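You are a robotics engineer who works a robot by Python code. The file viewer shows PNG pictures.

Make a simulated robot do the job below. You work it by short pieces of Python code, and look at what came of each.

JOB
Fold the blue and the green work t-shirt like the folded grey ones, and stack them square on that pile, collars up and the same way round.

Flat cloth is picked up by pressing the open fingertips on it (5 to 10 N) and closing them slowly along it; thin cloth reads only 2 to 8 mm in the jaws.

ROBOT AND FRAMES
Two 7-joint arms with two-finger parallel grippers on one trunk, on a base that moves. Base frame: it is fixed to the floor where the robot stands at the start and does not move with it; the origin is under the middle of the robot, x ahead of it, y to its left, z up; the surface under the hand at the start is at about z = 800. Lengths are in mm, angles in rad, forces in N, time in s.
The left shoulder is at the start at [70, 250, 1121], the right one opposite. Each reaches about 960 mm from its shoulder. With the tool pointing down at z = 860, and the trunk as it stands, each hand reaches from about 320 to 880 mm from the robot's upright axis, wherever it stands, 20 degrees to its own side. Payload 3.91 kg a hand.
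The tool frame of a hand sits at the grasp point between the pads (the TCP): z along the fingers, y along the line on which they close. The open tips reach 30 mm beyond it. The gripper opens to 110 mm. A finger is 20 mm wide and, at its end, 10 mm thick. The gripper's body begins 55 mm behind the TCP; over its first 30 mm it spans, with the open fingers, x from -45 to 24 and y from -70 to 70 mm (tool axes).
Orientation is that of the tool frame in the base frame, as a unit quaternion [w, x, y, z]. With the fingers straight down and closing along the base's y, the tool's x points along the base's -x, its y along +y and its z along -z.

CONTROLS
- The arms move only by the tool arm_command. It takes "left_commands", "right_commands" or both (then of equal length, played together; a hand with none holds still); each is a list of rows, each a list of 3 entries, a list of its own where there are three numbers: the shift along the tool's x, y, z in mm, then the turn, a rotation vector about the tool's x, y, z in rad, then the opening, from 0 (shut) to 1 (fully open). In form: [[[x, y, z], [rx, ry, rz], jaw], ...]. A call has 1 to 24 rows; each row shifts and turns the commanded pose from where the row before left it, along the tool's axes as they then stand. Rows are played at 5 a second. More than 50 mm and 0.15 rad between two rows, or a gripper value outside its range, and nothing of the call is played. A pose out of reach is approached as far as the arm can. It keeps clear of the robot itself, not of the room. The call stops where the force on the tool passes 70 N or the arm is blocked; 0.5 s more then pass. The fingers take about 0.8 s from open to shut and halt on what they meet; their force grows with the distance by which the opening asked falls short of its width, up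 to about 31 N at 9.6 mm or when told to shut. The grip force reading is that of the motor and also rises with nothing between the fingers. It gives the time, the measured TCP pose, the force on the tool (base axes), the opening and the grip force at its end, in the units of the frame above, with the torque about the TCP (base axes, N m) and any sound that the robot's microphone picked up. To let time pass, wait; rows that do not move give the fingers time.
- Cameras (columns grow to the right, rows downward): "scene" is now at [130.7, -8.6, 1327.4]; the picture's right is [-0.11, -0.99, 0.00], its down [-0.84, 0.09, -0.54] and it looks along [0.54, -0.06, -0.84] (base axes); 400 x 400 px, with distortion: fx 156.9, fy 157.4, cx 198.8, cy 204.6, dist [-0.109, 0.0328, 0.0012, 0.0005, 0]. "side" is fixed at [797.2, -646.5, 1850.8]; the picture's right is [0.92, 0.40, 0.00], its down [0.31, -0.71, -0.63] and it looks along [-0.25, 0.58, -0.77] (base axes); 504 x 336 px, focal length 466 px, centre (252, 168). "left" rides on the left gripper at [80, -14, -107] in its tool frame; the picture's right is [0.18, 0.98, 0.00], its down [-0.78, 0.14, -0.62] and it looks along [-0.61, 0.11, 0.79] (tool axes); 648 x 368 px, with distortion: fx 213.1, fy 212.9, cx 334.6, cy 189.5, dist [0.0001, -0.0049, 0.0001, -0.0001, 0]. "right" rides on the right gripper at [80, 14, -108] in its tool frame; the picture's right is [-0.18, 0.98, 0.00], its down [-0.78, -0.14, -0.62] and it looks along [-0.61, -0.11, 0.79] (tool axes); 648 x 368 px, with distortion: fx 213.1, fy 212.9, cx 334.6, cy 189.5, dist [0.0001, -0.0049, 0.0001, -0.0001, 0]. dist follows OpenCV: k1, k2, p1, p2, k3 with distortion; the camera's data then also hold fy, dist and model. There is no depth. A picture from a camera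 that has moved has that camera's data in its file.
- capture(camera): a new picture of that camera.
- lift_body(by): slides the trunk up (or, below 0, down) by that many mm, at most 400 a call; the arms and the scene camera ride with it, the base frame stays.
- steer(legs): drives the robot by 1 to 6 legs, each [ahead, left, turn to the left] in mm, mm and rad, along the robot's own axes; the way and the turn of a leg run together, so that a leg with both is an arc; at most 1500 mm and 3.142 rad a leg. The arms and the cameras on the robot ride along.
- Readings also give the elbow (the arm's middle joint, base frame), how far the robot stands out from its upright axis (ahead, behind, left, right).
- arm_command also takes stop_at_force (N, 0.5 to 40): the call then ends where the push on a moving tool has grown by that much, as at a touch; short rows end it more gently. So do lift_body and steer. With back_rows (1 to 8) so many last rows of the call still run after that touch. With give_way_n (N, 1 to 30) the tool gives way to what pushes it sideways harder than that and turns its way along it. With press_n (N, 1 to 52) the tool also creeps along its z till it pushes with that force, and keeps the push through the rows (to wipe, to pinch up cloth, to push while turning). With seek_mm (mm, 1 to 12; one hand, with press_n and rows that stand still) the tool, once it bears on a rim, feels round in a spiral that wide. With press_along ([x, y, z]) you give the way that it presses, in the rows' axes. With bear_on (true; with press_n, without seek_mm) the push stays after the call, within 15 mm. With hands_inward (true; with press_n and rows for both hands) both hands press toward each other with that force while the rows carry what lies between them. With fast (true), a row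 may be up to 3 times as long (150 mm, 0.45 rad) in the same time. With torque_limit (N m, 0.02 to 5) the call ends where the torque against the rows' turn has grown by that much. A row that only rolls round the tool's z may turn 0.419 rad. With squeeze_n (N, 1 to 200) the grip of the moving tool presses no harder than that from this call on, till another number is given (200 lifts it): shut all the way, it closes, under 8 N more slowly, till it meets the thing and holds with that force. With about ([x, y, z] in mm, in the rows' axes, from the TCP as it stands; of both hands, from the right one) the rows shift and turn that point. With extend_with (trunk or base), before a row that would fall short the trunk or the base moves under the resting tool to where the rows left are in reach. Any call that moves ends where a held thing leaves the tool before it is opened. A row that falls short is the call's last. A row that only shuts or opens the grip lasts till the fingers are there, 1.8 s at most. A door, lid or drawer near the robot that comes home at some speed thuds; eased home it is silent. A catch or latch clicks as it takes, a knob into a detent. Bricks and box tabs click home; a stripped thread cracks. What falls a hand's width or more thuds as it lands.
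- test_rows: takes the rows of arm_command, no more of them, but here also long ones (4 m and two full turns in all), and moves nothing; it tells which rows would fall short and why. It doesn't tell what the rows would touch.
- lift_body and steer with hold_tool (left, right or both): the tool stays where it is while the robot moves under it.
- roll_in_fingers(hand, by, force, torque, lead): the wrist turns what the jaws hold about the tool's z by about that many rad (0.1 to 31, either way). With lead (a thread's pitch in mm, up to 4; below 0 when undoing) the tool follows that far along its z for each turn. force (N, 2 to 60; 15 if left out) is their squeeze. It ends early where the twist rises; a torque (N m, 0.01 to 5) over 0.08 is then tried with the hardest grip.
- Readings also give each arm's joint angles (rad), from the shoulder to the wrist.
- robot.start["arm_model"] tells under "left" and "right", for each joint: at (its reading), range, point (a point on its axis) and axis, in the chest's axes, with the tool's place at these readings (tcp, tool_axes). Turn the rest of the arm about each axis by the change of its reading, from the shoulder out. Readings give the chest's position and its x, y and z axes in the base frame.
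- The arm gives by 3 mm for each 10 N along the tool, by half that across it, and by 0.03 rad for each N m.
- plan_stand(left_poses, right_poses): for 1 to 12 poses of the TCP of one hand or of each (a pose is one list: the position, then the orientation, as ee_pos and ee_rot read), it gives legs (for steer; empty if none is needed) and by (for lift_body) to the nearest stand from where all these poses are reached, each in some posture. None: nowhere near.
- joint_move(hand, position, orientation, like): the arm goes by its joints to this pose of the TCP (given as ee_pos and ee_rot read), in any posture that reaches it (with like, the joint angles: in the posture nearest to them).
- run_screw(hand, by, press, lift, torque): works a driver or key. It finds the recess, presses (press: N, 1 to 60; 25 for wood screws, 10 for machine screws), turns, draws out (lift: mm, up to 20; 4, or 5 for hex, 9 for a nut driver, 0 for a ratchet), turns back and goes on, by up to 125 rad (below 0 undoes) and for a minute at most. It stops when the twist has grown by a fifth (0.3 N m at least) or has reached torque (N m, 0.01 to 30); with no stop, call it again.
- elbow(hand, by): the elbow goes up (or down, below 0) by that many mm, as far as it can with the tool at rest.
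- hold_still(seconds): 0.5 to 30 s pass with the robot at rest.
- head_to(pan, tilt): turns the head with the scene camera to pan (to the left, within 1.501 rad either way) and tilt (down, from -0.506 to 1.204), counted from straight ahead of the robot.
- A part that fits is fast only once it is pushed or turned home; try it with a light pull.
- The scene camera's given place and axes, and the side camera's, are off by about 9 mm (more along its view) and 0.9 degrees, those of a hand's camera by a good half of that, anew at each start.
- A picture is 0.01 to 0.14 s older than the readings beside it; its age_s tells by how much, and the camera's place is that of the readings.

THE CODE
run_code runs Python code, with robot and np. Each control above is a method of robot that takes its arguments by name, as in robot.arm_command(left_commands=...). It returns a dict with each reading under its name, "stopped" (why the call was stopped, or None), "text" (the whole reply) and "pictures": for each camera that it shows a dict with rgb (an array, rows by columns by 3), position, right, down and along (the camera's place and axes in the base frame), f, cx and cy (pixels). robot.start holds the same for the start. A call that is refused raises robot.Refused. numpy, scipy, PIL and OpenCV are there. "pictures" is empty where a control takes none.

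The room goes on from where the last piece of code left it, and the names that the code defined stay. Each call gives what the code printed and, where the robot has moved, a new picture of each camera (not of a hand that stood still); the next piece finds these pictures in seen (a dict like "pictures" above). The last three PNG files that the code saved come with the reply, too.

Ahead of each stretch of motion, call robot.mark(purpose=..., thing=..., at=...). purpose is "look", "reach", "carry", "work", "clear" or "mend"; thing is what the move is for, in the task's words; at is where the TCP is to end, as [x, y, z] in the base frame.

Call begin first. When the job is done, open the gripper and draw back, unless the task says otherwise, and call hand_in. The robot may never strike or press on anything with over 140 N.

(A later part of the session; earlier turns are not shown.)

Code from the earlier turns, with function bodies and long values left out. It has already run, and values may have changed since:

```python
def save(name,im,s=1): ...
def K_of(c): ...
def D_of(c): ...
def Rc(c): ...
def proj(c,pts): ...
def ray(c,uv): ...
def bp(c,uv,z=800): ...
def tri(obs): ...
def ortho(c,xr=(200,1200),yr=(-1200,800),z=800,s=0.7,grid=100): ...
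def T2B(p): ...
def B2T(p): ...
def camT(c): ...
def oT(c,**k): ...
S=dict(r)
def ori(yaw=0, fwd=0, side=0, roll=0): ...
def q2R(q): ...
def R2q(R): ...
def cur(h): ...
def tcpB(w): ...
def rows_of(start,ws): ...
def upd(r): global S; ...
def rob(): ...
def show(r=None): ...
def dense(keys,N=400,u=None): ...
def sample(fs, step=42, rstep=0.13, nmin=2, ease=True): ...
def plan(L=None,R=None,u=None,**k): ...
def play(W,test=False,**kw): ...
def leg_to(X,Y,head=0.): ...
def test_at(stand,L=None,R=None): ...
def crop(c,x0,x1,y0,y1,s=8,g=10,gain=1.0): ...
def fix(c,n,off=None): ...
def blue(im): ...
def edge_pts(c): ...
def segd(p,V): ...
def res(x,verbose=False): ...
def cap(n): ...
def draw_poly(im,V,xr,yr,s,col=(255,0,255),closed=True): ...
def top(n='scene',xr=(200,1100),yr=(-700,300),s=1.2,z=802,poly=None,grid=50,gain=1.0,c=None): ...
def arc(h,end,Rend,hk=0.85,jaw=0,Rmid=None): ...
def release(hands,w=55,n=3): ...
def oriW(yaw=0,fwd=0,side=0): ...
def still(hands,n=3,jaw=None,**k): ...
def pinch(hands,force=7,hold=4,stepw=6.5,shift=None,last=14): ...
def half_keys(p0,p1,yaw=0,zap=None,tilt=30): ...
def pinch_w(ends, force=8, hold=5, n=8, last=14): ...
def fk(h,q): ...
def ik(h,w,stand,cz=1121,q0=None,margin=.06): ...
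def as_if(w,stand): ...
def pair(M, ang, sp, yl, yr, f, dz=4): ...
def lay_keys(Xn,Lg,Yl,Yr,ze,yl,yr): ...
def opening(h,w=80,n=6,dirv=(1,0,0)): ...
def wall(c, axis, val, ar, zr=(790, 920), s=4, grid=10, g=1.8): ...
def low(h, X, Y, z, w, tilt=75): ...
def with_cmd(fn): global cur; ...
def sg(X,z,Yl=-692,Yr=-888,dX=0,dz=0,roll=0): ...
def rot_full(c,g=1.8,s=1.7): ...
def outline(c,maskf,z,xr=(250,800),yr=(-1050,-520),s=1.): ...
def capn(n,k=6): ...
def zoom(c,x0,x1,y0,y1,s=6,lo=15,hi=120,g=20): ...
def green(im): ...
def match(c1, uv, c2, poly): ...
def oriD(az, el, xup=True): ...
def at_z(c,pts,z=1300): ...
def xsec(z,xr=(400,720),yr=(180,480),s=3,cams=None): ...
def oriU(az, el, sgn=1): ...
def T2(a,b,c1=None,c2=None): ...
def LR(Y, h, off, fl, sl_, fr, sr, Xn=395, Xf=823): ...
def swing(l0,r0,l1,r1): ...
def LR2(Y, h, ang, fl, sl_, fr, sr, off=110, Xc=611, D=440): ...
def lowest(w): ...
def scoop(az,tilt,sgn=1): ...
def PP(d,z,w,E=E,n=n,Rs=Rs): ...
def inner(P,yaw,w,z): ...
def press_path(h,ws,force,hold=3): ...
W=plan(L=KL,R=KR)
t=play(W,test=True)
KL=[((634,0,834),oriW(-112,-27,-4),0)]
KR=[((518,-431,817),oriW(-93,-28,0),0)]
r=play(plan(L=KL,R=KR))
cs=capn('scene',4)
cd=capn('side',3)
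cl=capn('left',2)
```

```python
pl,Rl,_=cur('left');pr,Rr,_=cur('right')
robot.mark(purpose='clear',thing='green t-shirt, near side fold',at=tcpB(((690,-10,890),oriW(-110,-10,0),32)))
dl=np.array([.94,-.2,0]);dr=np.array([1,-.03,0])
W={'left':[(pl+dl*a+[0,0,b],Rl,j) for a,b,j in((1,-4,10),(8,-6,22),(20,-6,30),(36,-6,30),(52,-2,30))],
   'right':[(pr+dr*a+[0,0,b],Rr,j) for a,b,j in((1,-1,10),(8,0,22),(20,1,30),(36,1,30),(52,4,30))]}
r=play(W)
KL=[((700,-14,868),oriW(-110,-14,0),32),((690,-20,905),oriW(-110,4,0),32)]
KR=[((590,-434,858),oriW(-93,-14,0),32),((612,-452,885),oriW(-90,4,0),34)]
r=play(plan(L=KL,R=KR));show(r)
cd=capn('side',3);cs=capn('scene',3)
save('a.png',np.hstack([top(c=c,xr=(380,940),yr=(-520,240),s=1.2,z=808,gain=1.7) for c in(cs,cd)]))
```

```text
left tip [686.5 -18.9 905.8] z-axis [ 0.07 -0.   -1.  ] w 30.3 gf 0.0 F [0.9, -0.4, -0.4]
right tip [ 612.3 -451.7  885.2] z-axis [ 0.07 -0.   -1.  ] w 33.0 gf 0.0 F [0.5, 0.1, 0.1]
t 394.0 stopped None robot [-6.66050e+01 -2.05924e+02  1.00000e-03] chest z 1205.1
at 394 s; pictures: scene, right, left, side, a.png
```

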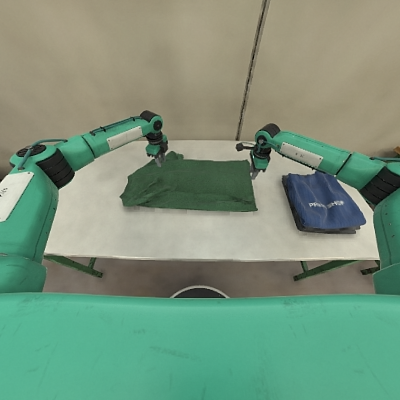

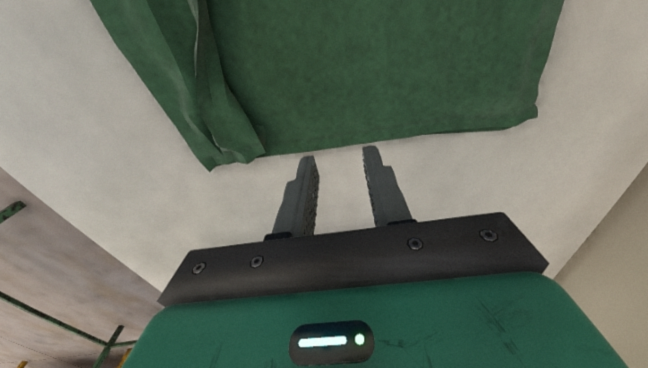

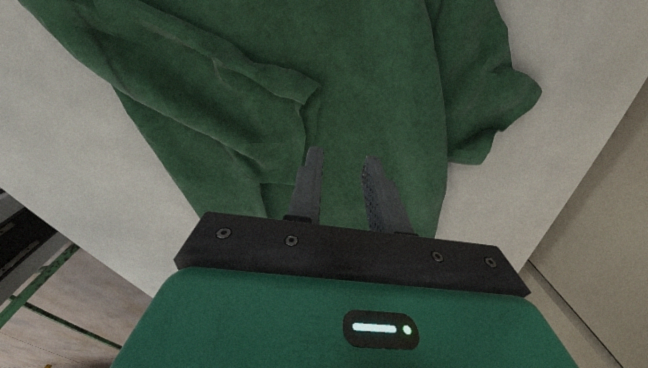

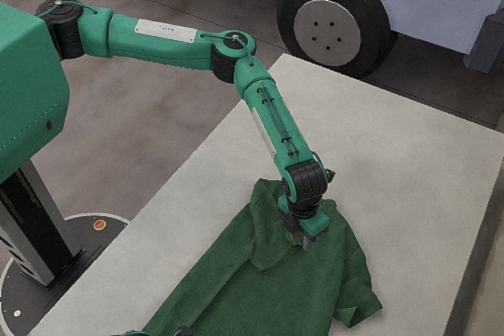

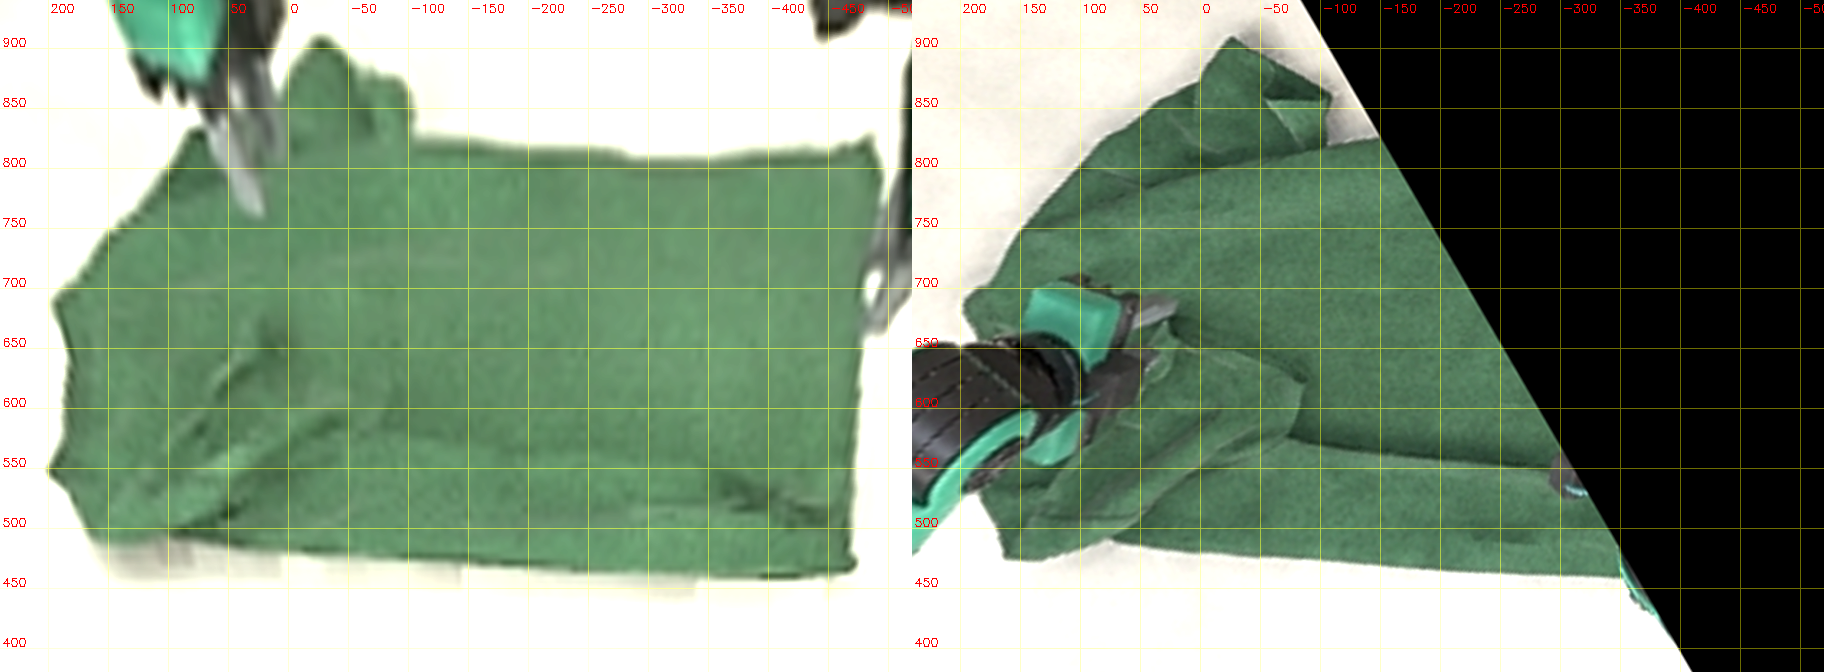

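```python
robot.mark(purpose='reach',thing='green t-shirt, far sleeve and hem corner',at=tcpB(((890,-40,808),oriW(-110,0,0),32)))
r=upd(robot.steer(legs=[leg_to(148,-212,0)]));show(r)
cl=capn('left',4);cd=capn('side',4);cs=capn('scene',4)
save('a.png',np.hstack([top(c=c,xr=(730,960),yr=(-140,160),s=2.6,z=812,grid=20,gain=2.) for c in(cl,cd)]))
save('b.png',zoom(cl,160,400,0,230,s=5,lo=5,hi=100,g=10))
save('c.png',zoom(cd,310,400,220,336,s=9,lo=10,hi=110,g=10))
```

```text
left tip [903.4 -26.2 904.7] z-axis [ 0.07 -0.   -1.  ] w 30.3 gf 0.1 F [1.0, -0.3, 0.1]
right tip [ 829.  -458.4  884.8] z-axis [ 0.07 -0.   -1.  ] w 33.0 gf 0.0 F [0.5, -0.2, 0.0]
t 396.4 stopped None robot [ 1.48796e+02 -2.12376e+02  1.00000e-03] chest z 1205.1
at 396 s; pictures: scene, right, left, side, a.png, b.png, c.png
```

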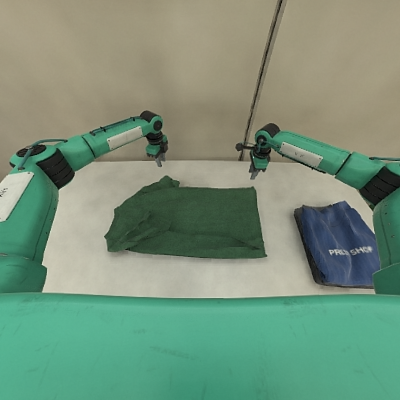

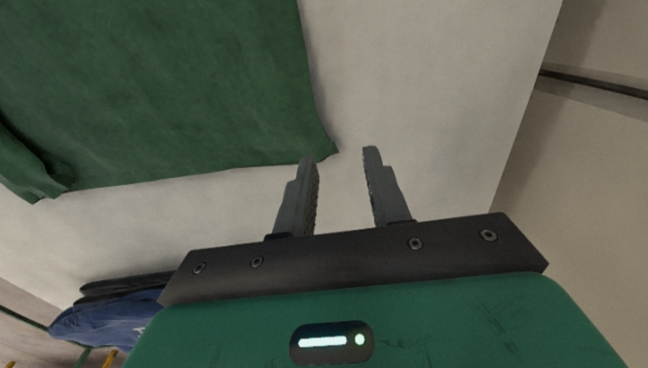

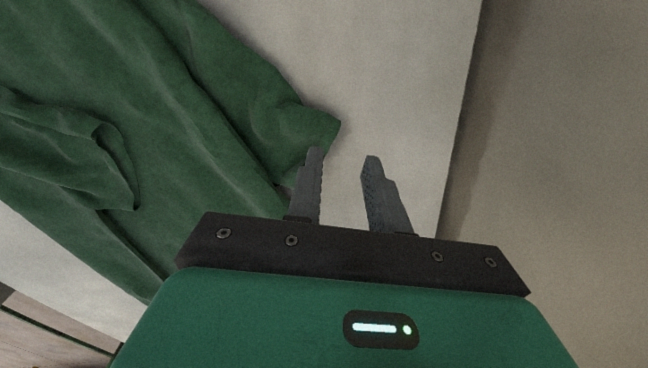

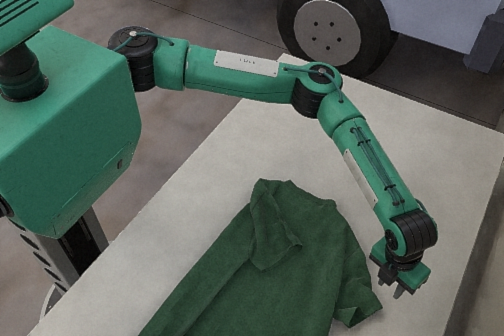

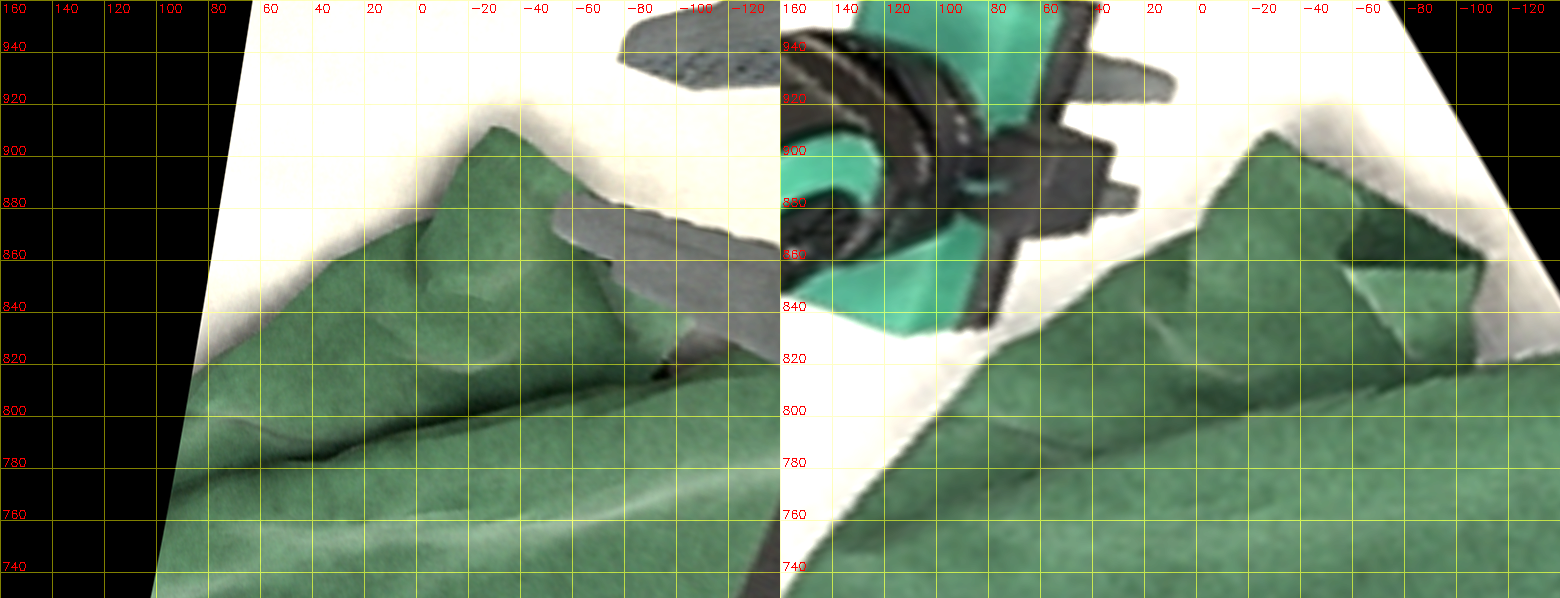

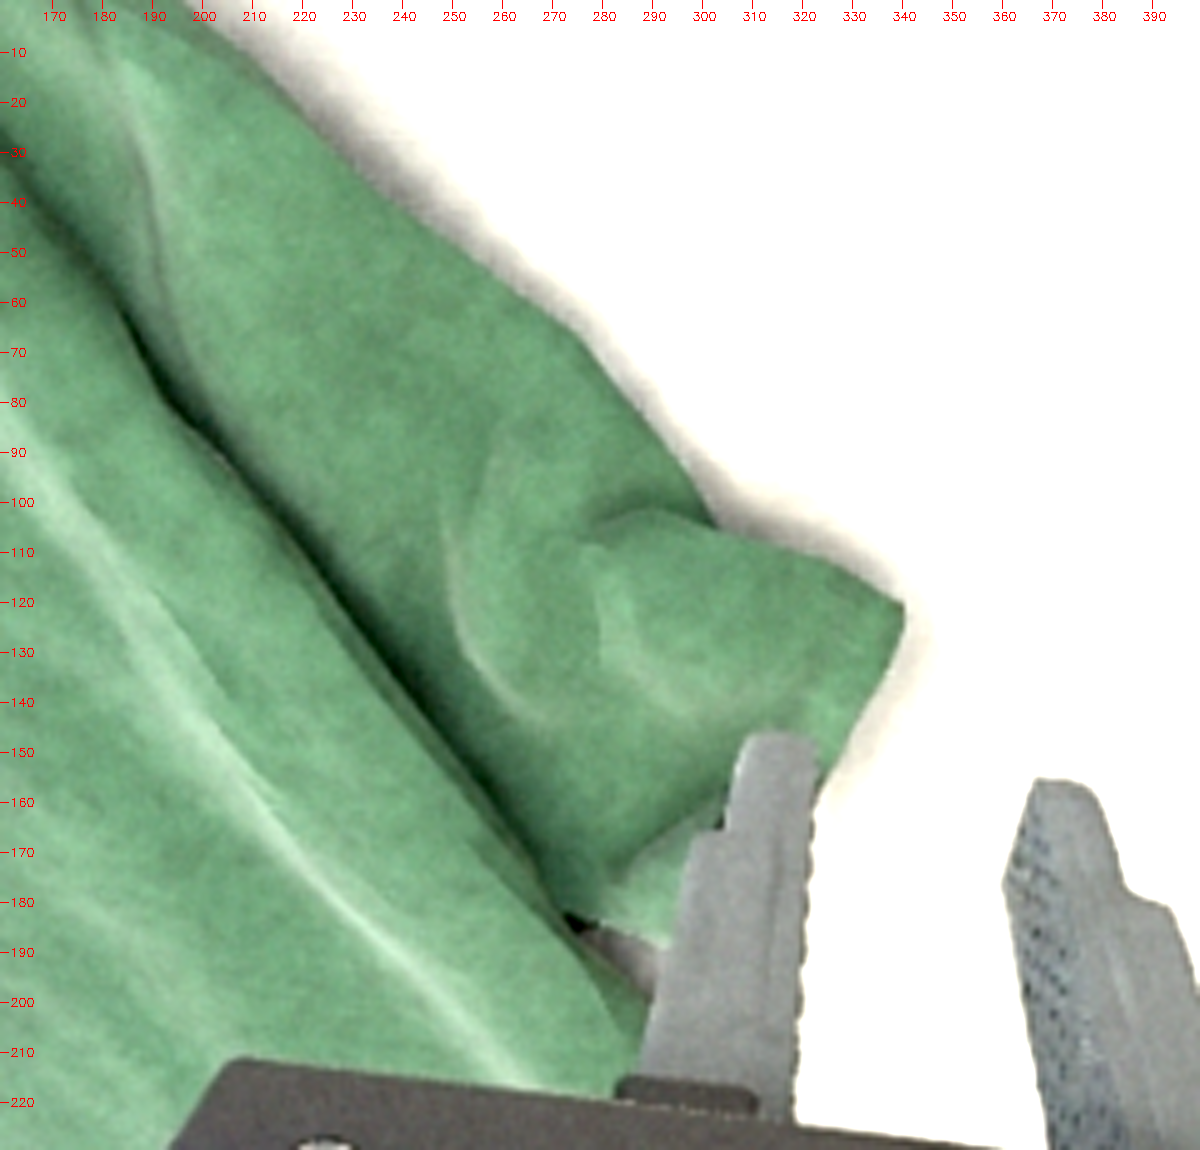

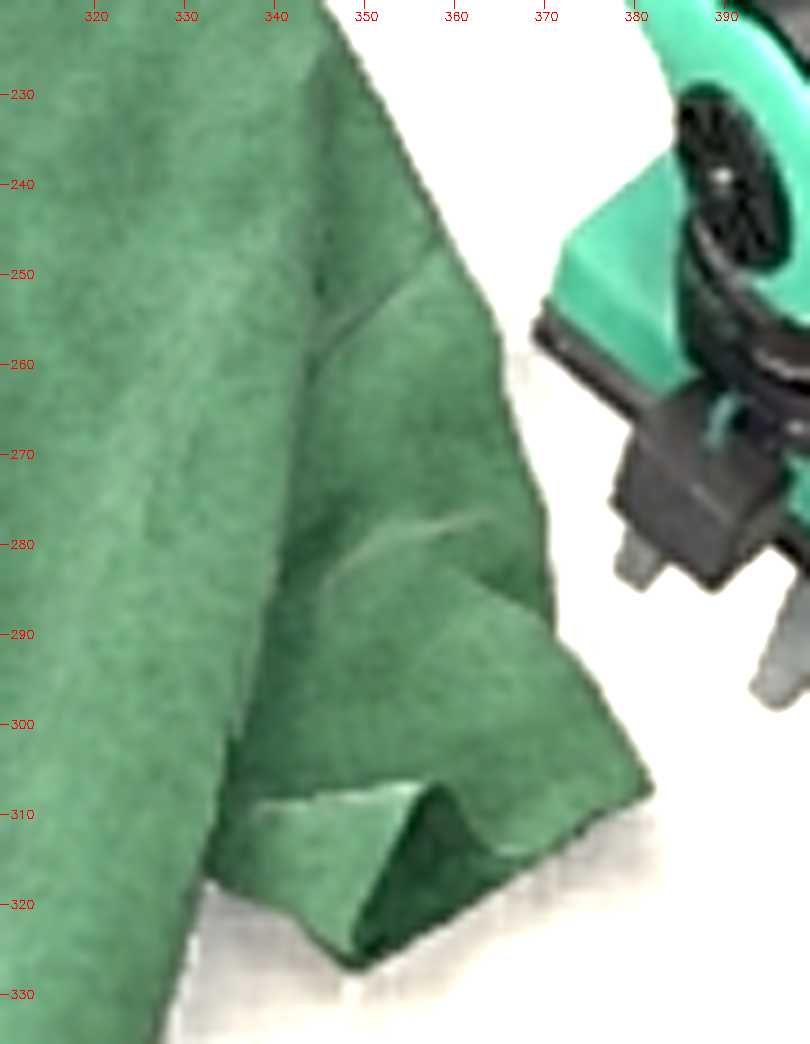

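```python
KL=[((888,-35,850),oriW(-119,2,0),30),((883,-38,822),oriW(-122,0,0),30)]
KR=[((812,-460,850),oriW(-91,2,0),34),((804,-462,822),oriW(-91,0,0),34)]
W=plan(L=KL,R=KR);t=play(W,test=True)
if 'short' not in t['text']:
    r=play(W);show(r)
    cr=capn('right',3);cl=capn('left',3)
    save('b.png',np.hstack([top(c=cl,xr=(820,940),yr=(-100,20),s=6,z=812,grid=10,gain=2.2),top(c=cr,xr=(750,870),yr=(-510,-390),s=6,z=804,grid=10,gain=2.2)]))
    save('c.png',np.hstack([zoom(cl,250,430,50,220,s=4,lo=5,hi=100,g=10),zoom(cr,250,430,50,220,s=4,lo=5,hi=100,g=10)]))
```

```text
4 rows: every row is in reach
left tip [882.1 -37.4 822.7] z-axis [ 0. -0. -1.] w 30.3 gf 0.0 F [0.8, -0.4, 0.3]
right tip [ 803.1 -462.   822.9] z-axis [ 0. -0. -1.] w 33.0 gf 0.1 F [0.4, -0.3, 0.3]
t 397.6 stopped None robot [ 1.48796e+02 -2.12376e+02  1.00000e-03] chest z 1205.1
at 398 s; pictures: scene, right, left, side, b.png, c.png
```

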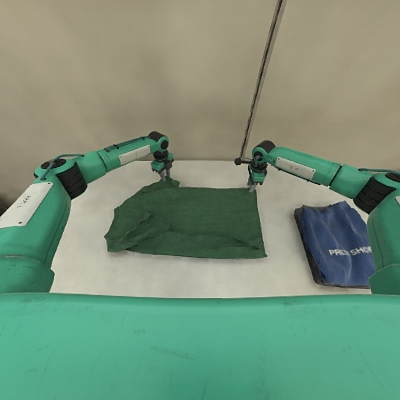

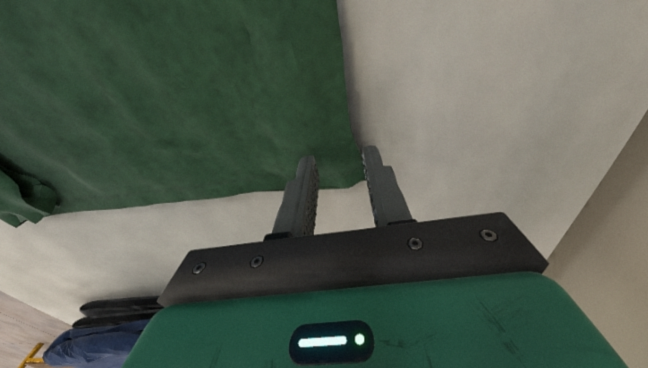

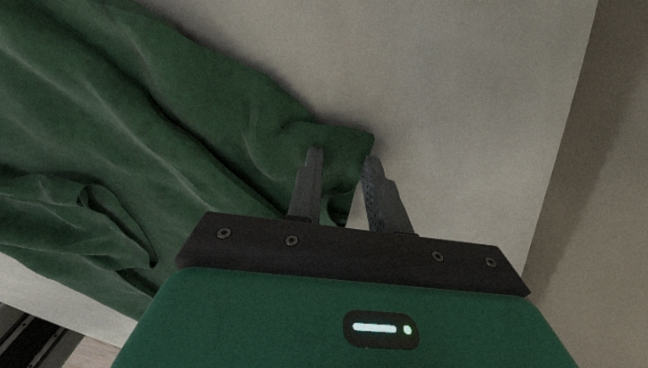

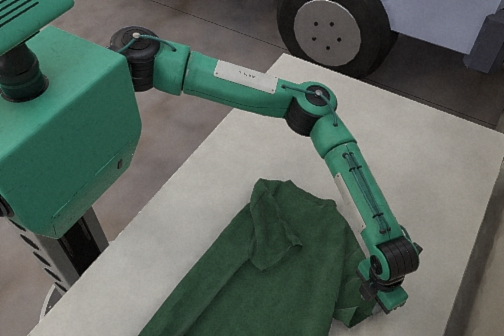

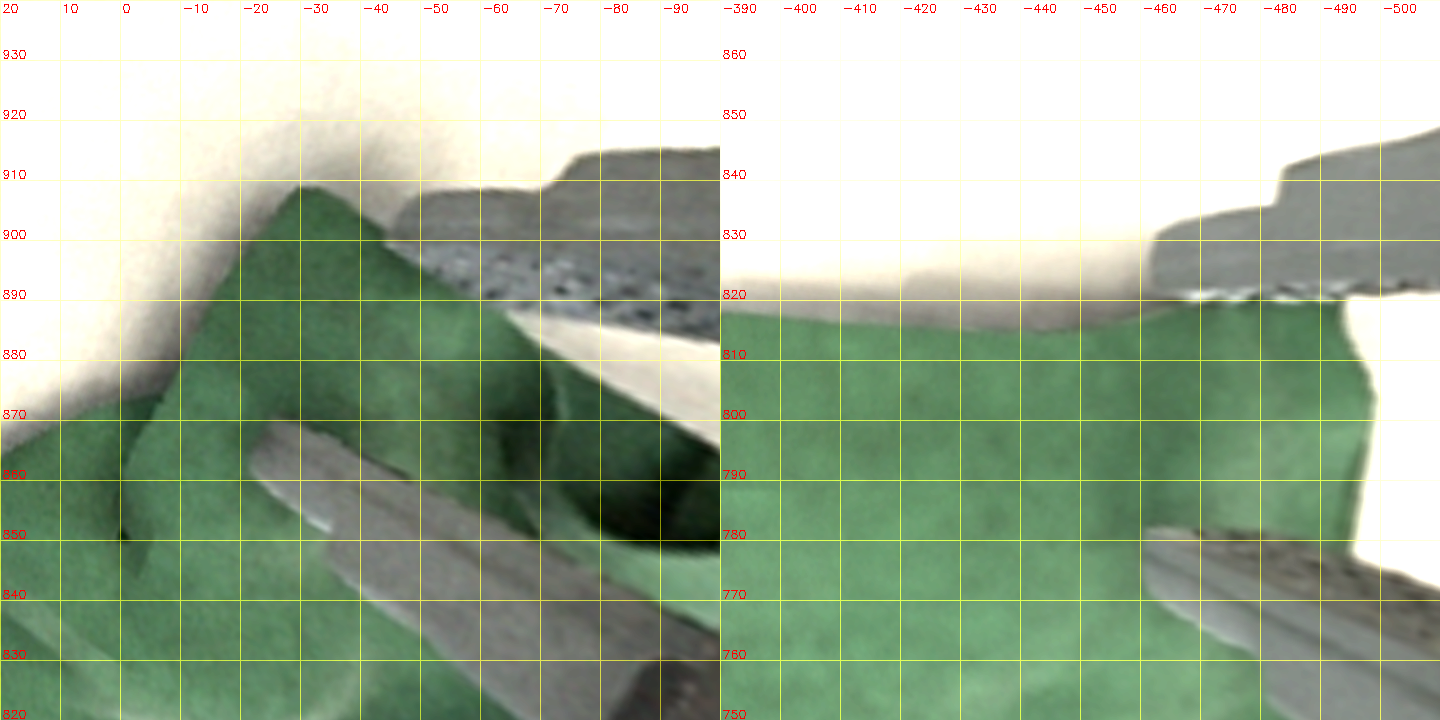

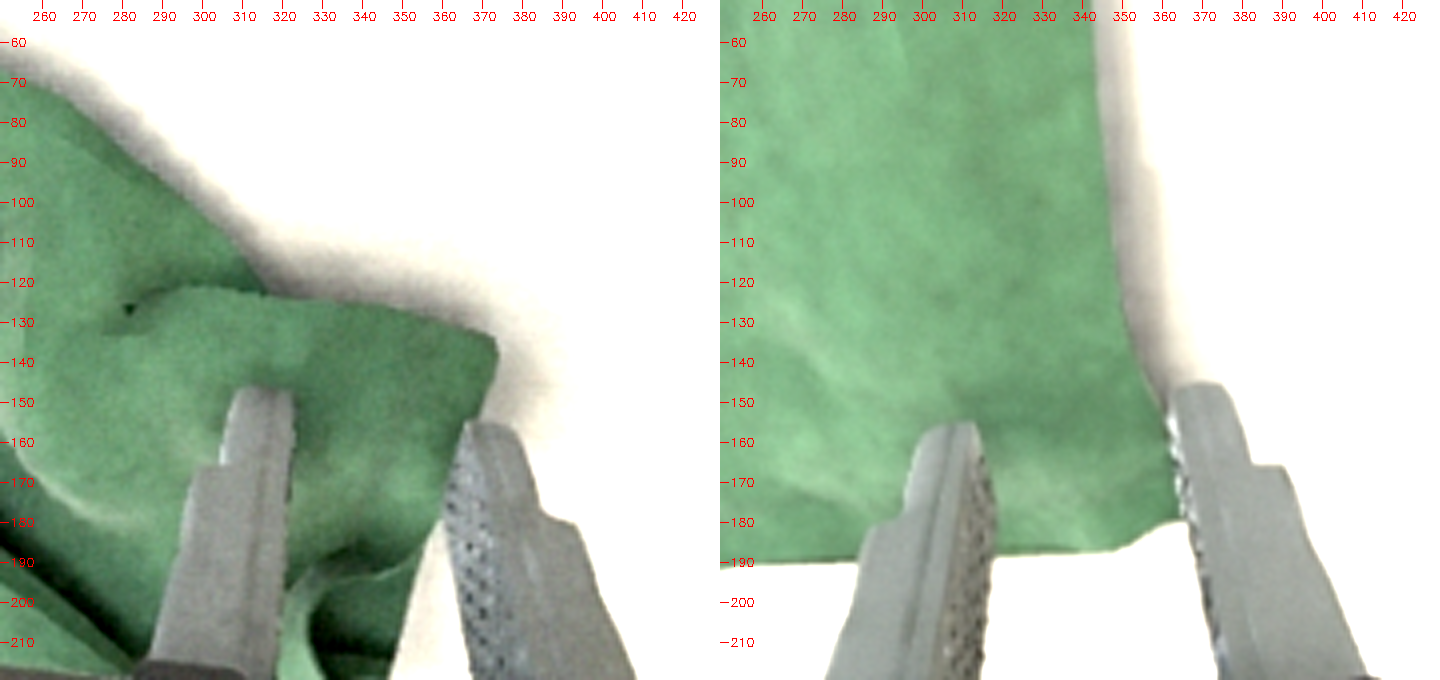

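```python
KL=[((880.5,-37,811),oriW(-122,0,0),30)];KR=[((797,-467,807),oriW(-91,0,0),33)]
r=play(plan(L=KL,R=KR))
r=pinch(['left','right'],force=7,hold=3,shift={'left':(-9.3,5.8,0),'right':(-12.5,.3,0)});show(r)
if min(S['left_grasp_force'],S['right_grasp_force'])<15:
    hs=[h for h in('left','right') if S[h+'_grasp_force']<15];Z=[[0,0,0],[0,0,0]]
    r=upd(robot.arm_command(**{h+'_commands':[Z+[.08],Z+[0.],Z+[0.]] for h in hs}));show(r)
cr=capn('right',2);cl=capn('left',2)
save('b.png',np.hstack([zoom(cl,250,430,50,220,s=4,lo=5,hi=100,g=10),zoom(cr,250,430,50,220,s=4,lo=5,hi=100,g=10)]))
```

```text
left tip [872.4 -32.1 808.9] z-axis [ 0.  0. -1.] w 5.4 gf 3.4 F [0.5, -0.7, 7.0]
right tip [ 784.9 -466.5  800.5] z-axis [-0.    0.01 -1.  ] w 3.4 gf 3.9 F [0.1, -1.0, 5.7]
t 405.9 stopped None robot [ 1.48796e+02 -2.12376e+02  1.00000e-03] chest z 1204.6
left tip [873.1 -33.2 809.8] z-axis [-0.  0. -1.] w 3.1 gf 30.7 F [1.0, -0.1, 2.0]
right tip [ 785.4 -466.6  801.3] z-axis [-0.01  0.01 -1.  ] w 2.4 gf 31.6 F [0.7, 0.1, 1.1]
t 408.2 stopped None robot [ 1.48796e+02 -2.12376e+02  1.00000e-03] chest z 1204.4
at 408 s; pictures: scene, right, left, side, b.png
```

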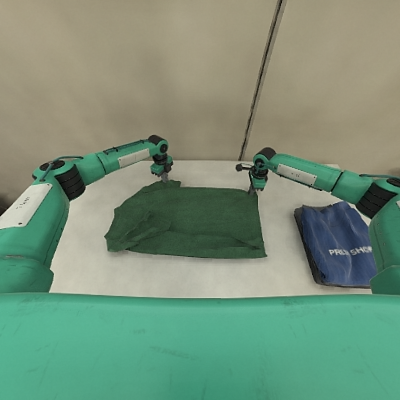

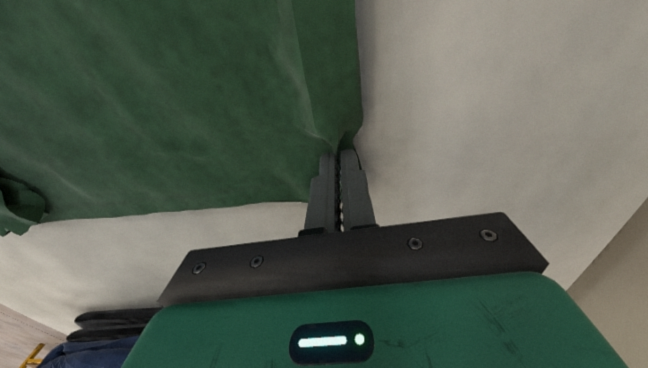

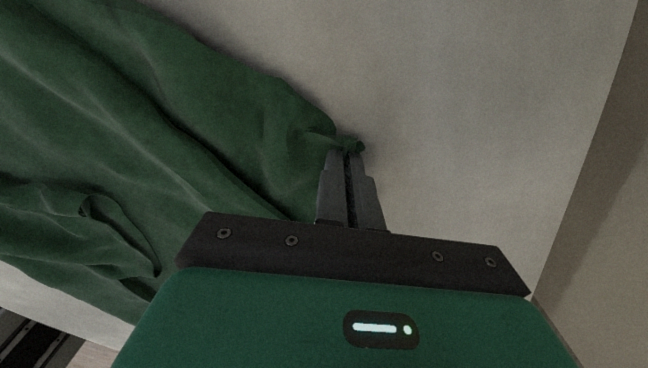

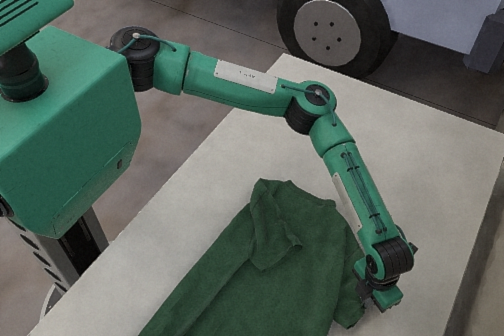

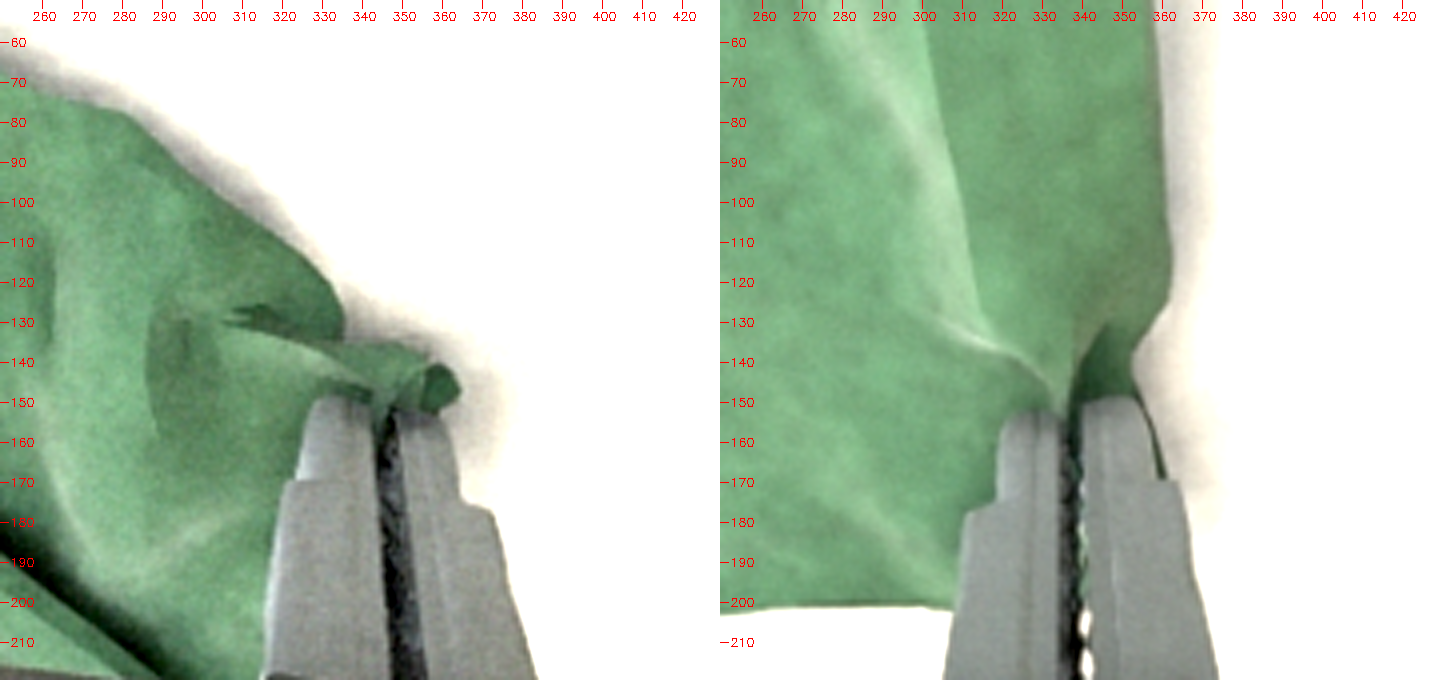

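```python
robot.mark(purpose='work',thing='green t-shirt, far sleeve',at=tcpB(((922,32,824),oriW(-112,0,0),0)))
pr,Rr,_=cur('right')
KL=[((900,-8,828),oriW(-118,0,0),0),((922,30,826),oriW(-112,0,0),0)];KR=[(pr+[0,0,2],Rr,0),(pr+[0,0,4],Rr,0)]
W=plan(L=KL,R=KR,step=15);t=play(W,test=True)
if 'short' not in t['text']:
    r=play(W);show(r)
    cl=capn('left',3);cd=capn('side',4);cs=capn('scene',4)
    save('a.png',np.hstack([top(c=c,xr=(420,1000),yr=(-520,240),s=1.2,z=808,gain=1.7) for c in(cs,cd)]))
    save('b.png',zoom(cl,60,420,0,260,s=3.5,lo=5,hi=100))
```

```text
7 rows: every row is in reach
left tip [921.6  30.8 821.3] z-axis [ 0.   -0.01 -1.  ] w 3.1 gf 31.1 F [-0.5, -2.3, 0.1]
right tip [ 784.9 -466.2  801.2] z-axis [-0.01  0.01 -1.  ] w 2.4 gf 31.1 F [1.1, 1.7, 1.2]
t 410.0 stopped None robot [ 1.48796e+02 -2.12376e+02  1.00000e-03] chest z 1204.4
at 410 s; pictures: scene, left, side, a.png, b.png
```

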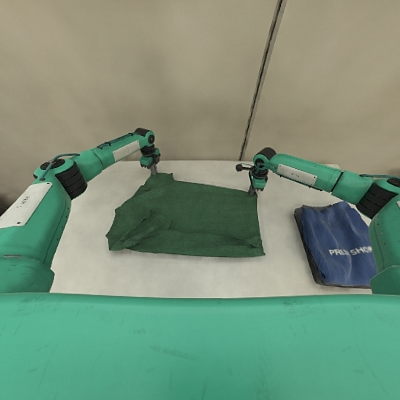

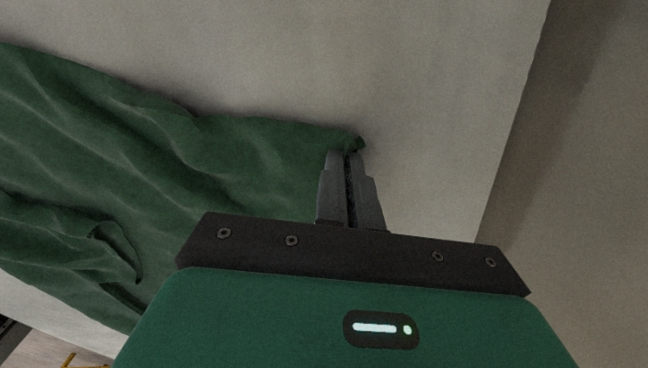

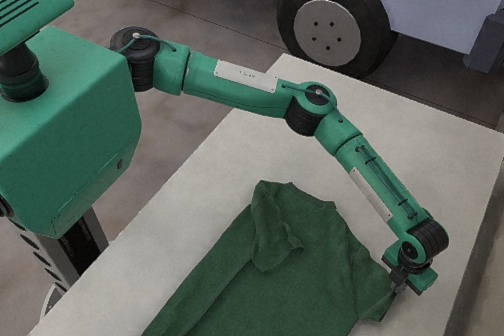

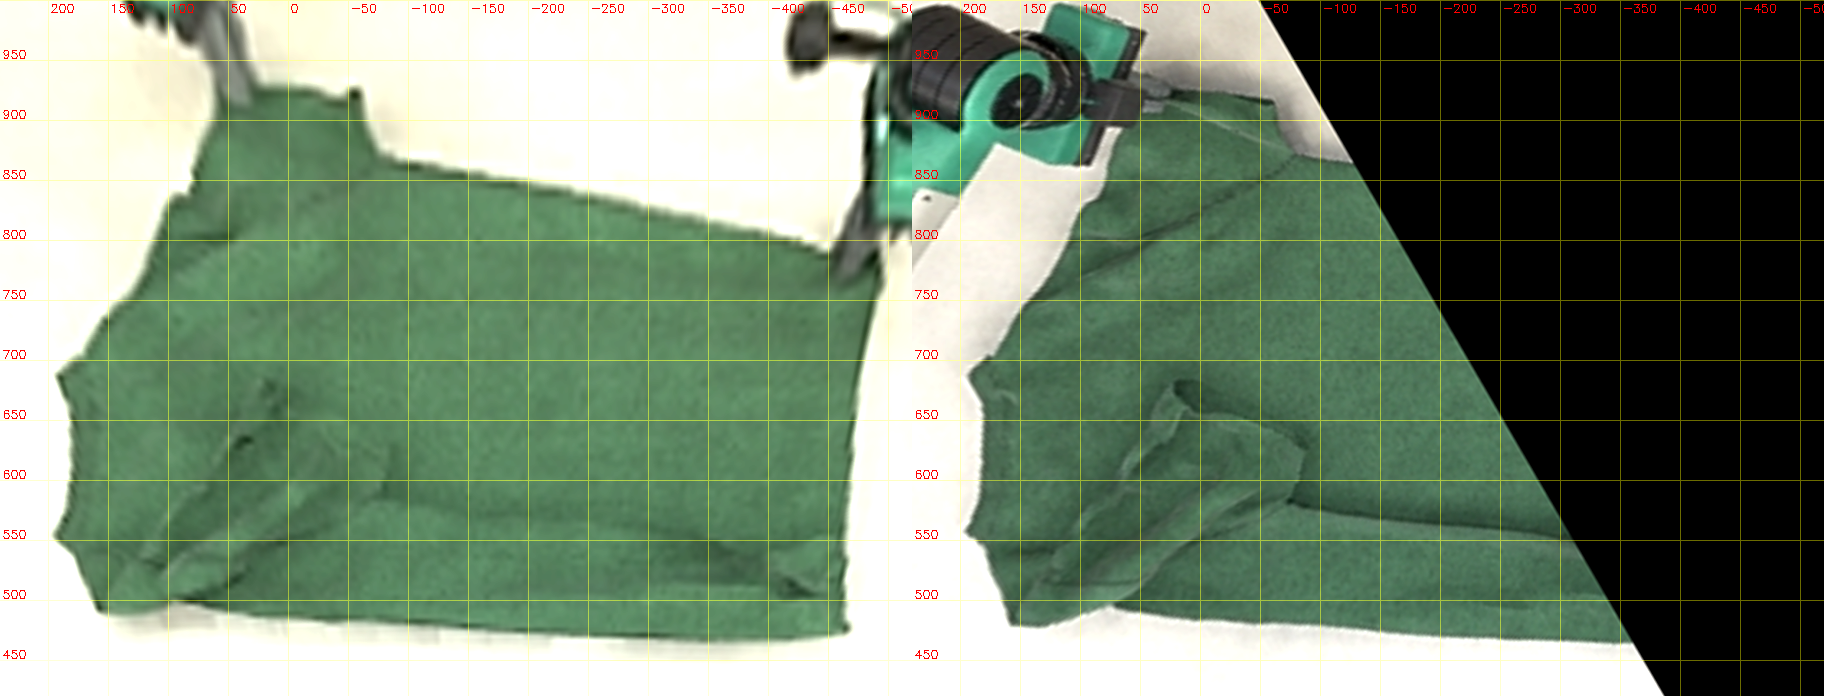

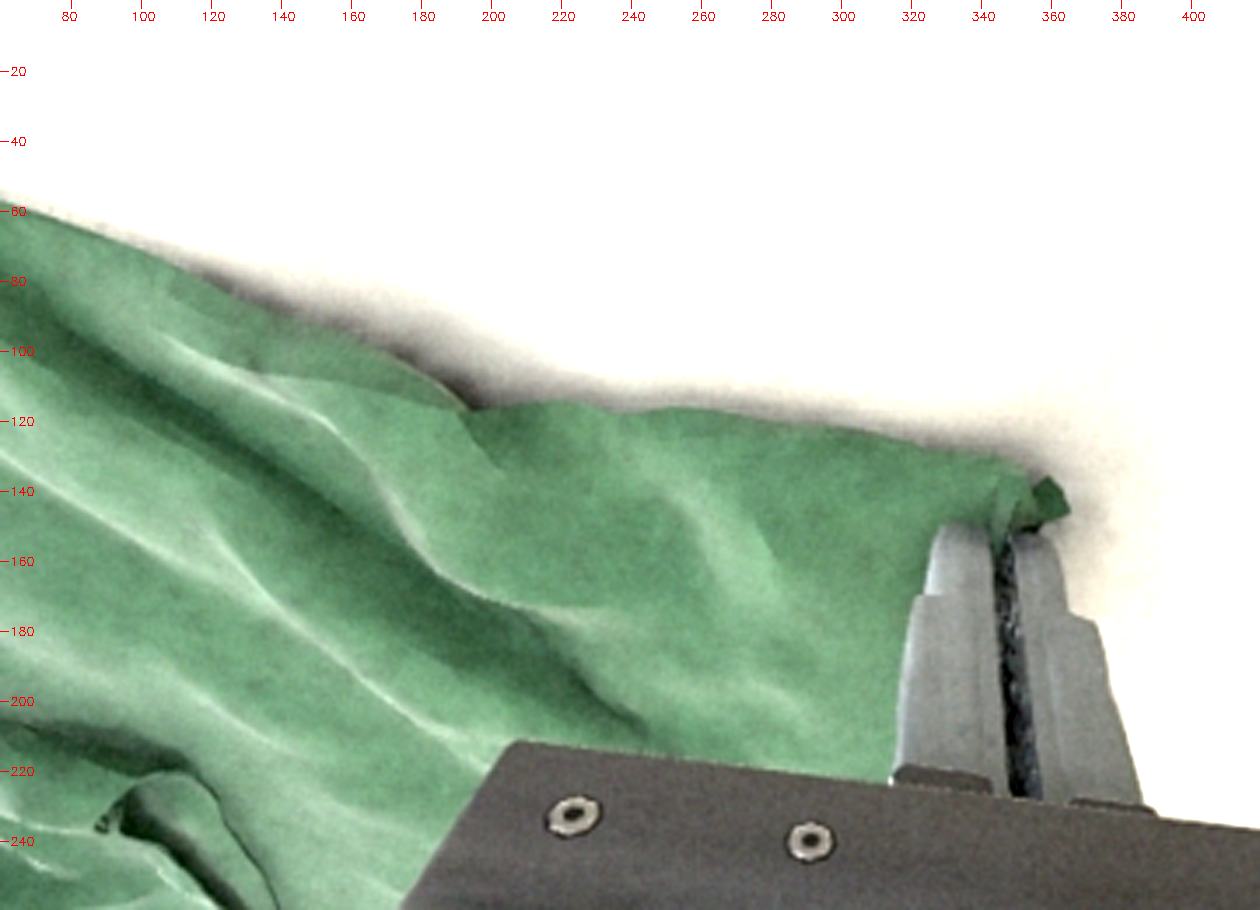

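```python
KL=[((915,24,850),oriW(-110,-4,0),0),((850,24,915),oriW(-102,-4,0),0),((757,22,958),oriW(-92,2,0),0),((680,18,917),oriW(-82,14,0),0),((620,13,860),oriW(-74,26,0),0)]
KR=[((781,-466,817),oriW(-91,-4,0),0),((762,-465,837),oriW(-91,-4,0),0),((737,-464,847),oriW(-92,2,0),0),((718,-463,837),oriW(-93,14,0),0),((703,-463,821),oriW(-93,26,0),0)]
W=plan(L=KL,R=KR);t=play(W,test=True)
print([round(float(np.linalg.norm(a[0]-b[0]))) for a,b in zip(W['left'],W['right'])])
robot.mark(purpose='work',thing='green t-shirt, far side fold',at=tcpB(((597,10,845),oriW(-72,27,0),0)))
if 'short' not in t['text']:
    r=play(W);show(r)
    cl=capn('left',3);cr=capn('right',3);cd=capn('side',4);cs=capn('scene',4)
    save('a.png',np.hstack([top(c=c,xr=(420,880),yr=(-520,240),s=1.2,z=810,gain=1.7) for c in(cs,cd)]))
    save('b.png',np.hstack([zoom(cl,220,570,0,230,s=2.5,lo=5,hi=100),zoom(cr,220,570,0,230,s=2.5,lo=5,hi=100)]))
```

```text
11 rows: every row is in reach
[510, 507, 504, 502, 501, 499, 495, 490, 487, 485, 485]
left tip [619.   13.9 859.5] z-axis [ 0.43 -0.   -0.9 ] w 2.7 gf 30.8 F [1.2, -0.8, 0.4]
right tip [ 702.7 -463.   820.6] z-axis [ 0.44 -0.01 -0.9 ] w 2.4 gf 30.8 F [0.6, 0.3, 0.4]
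t 412.8 stopped None robot [ 1.48796e+02 -2.12376e+02  1.00000e-03] chest z 1204.2
at 414 s; pictures: scene, right, left, side, a.png, b.png
```

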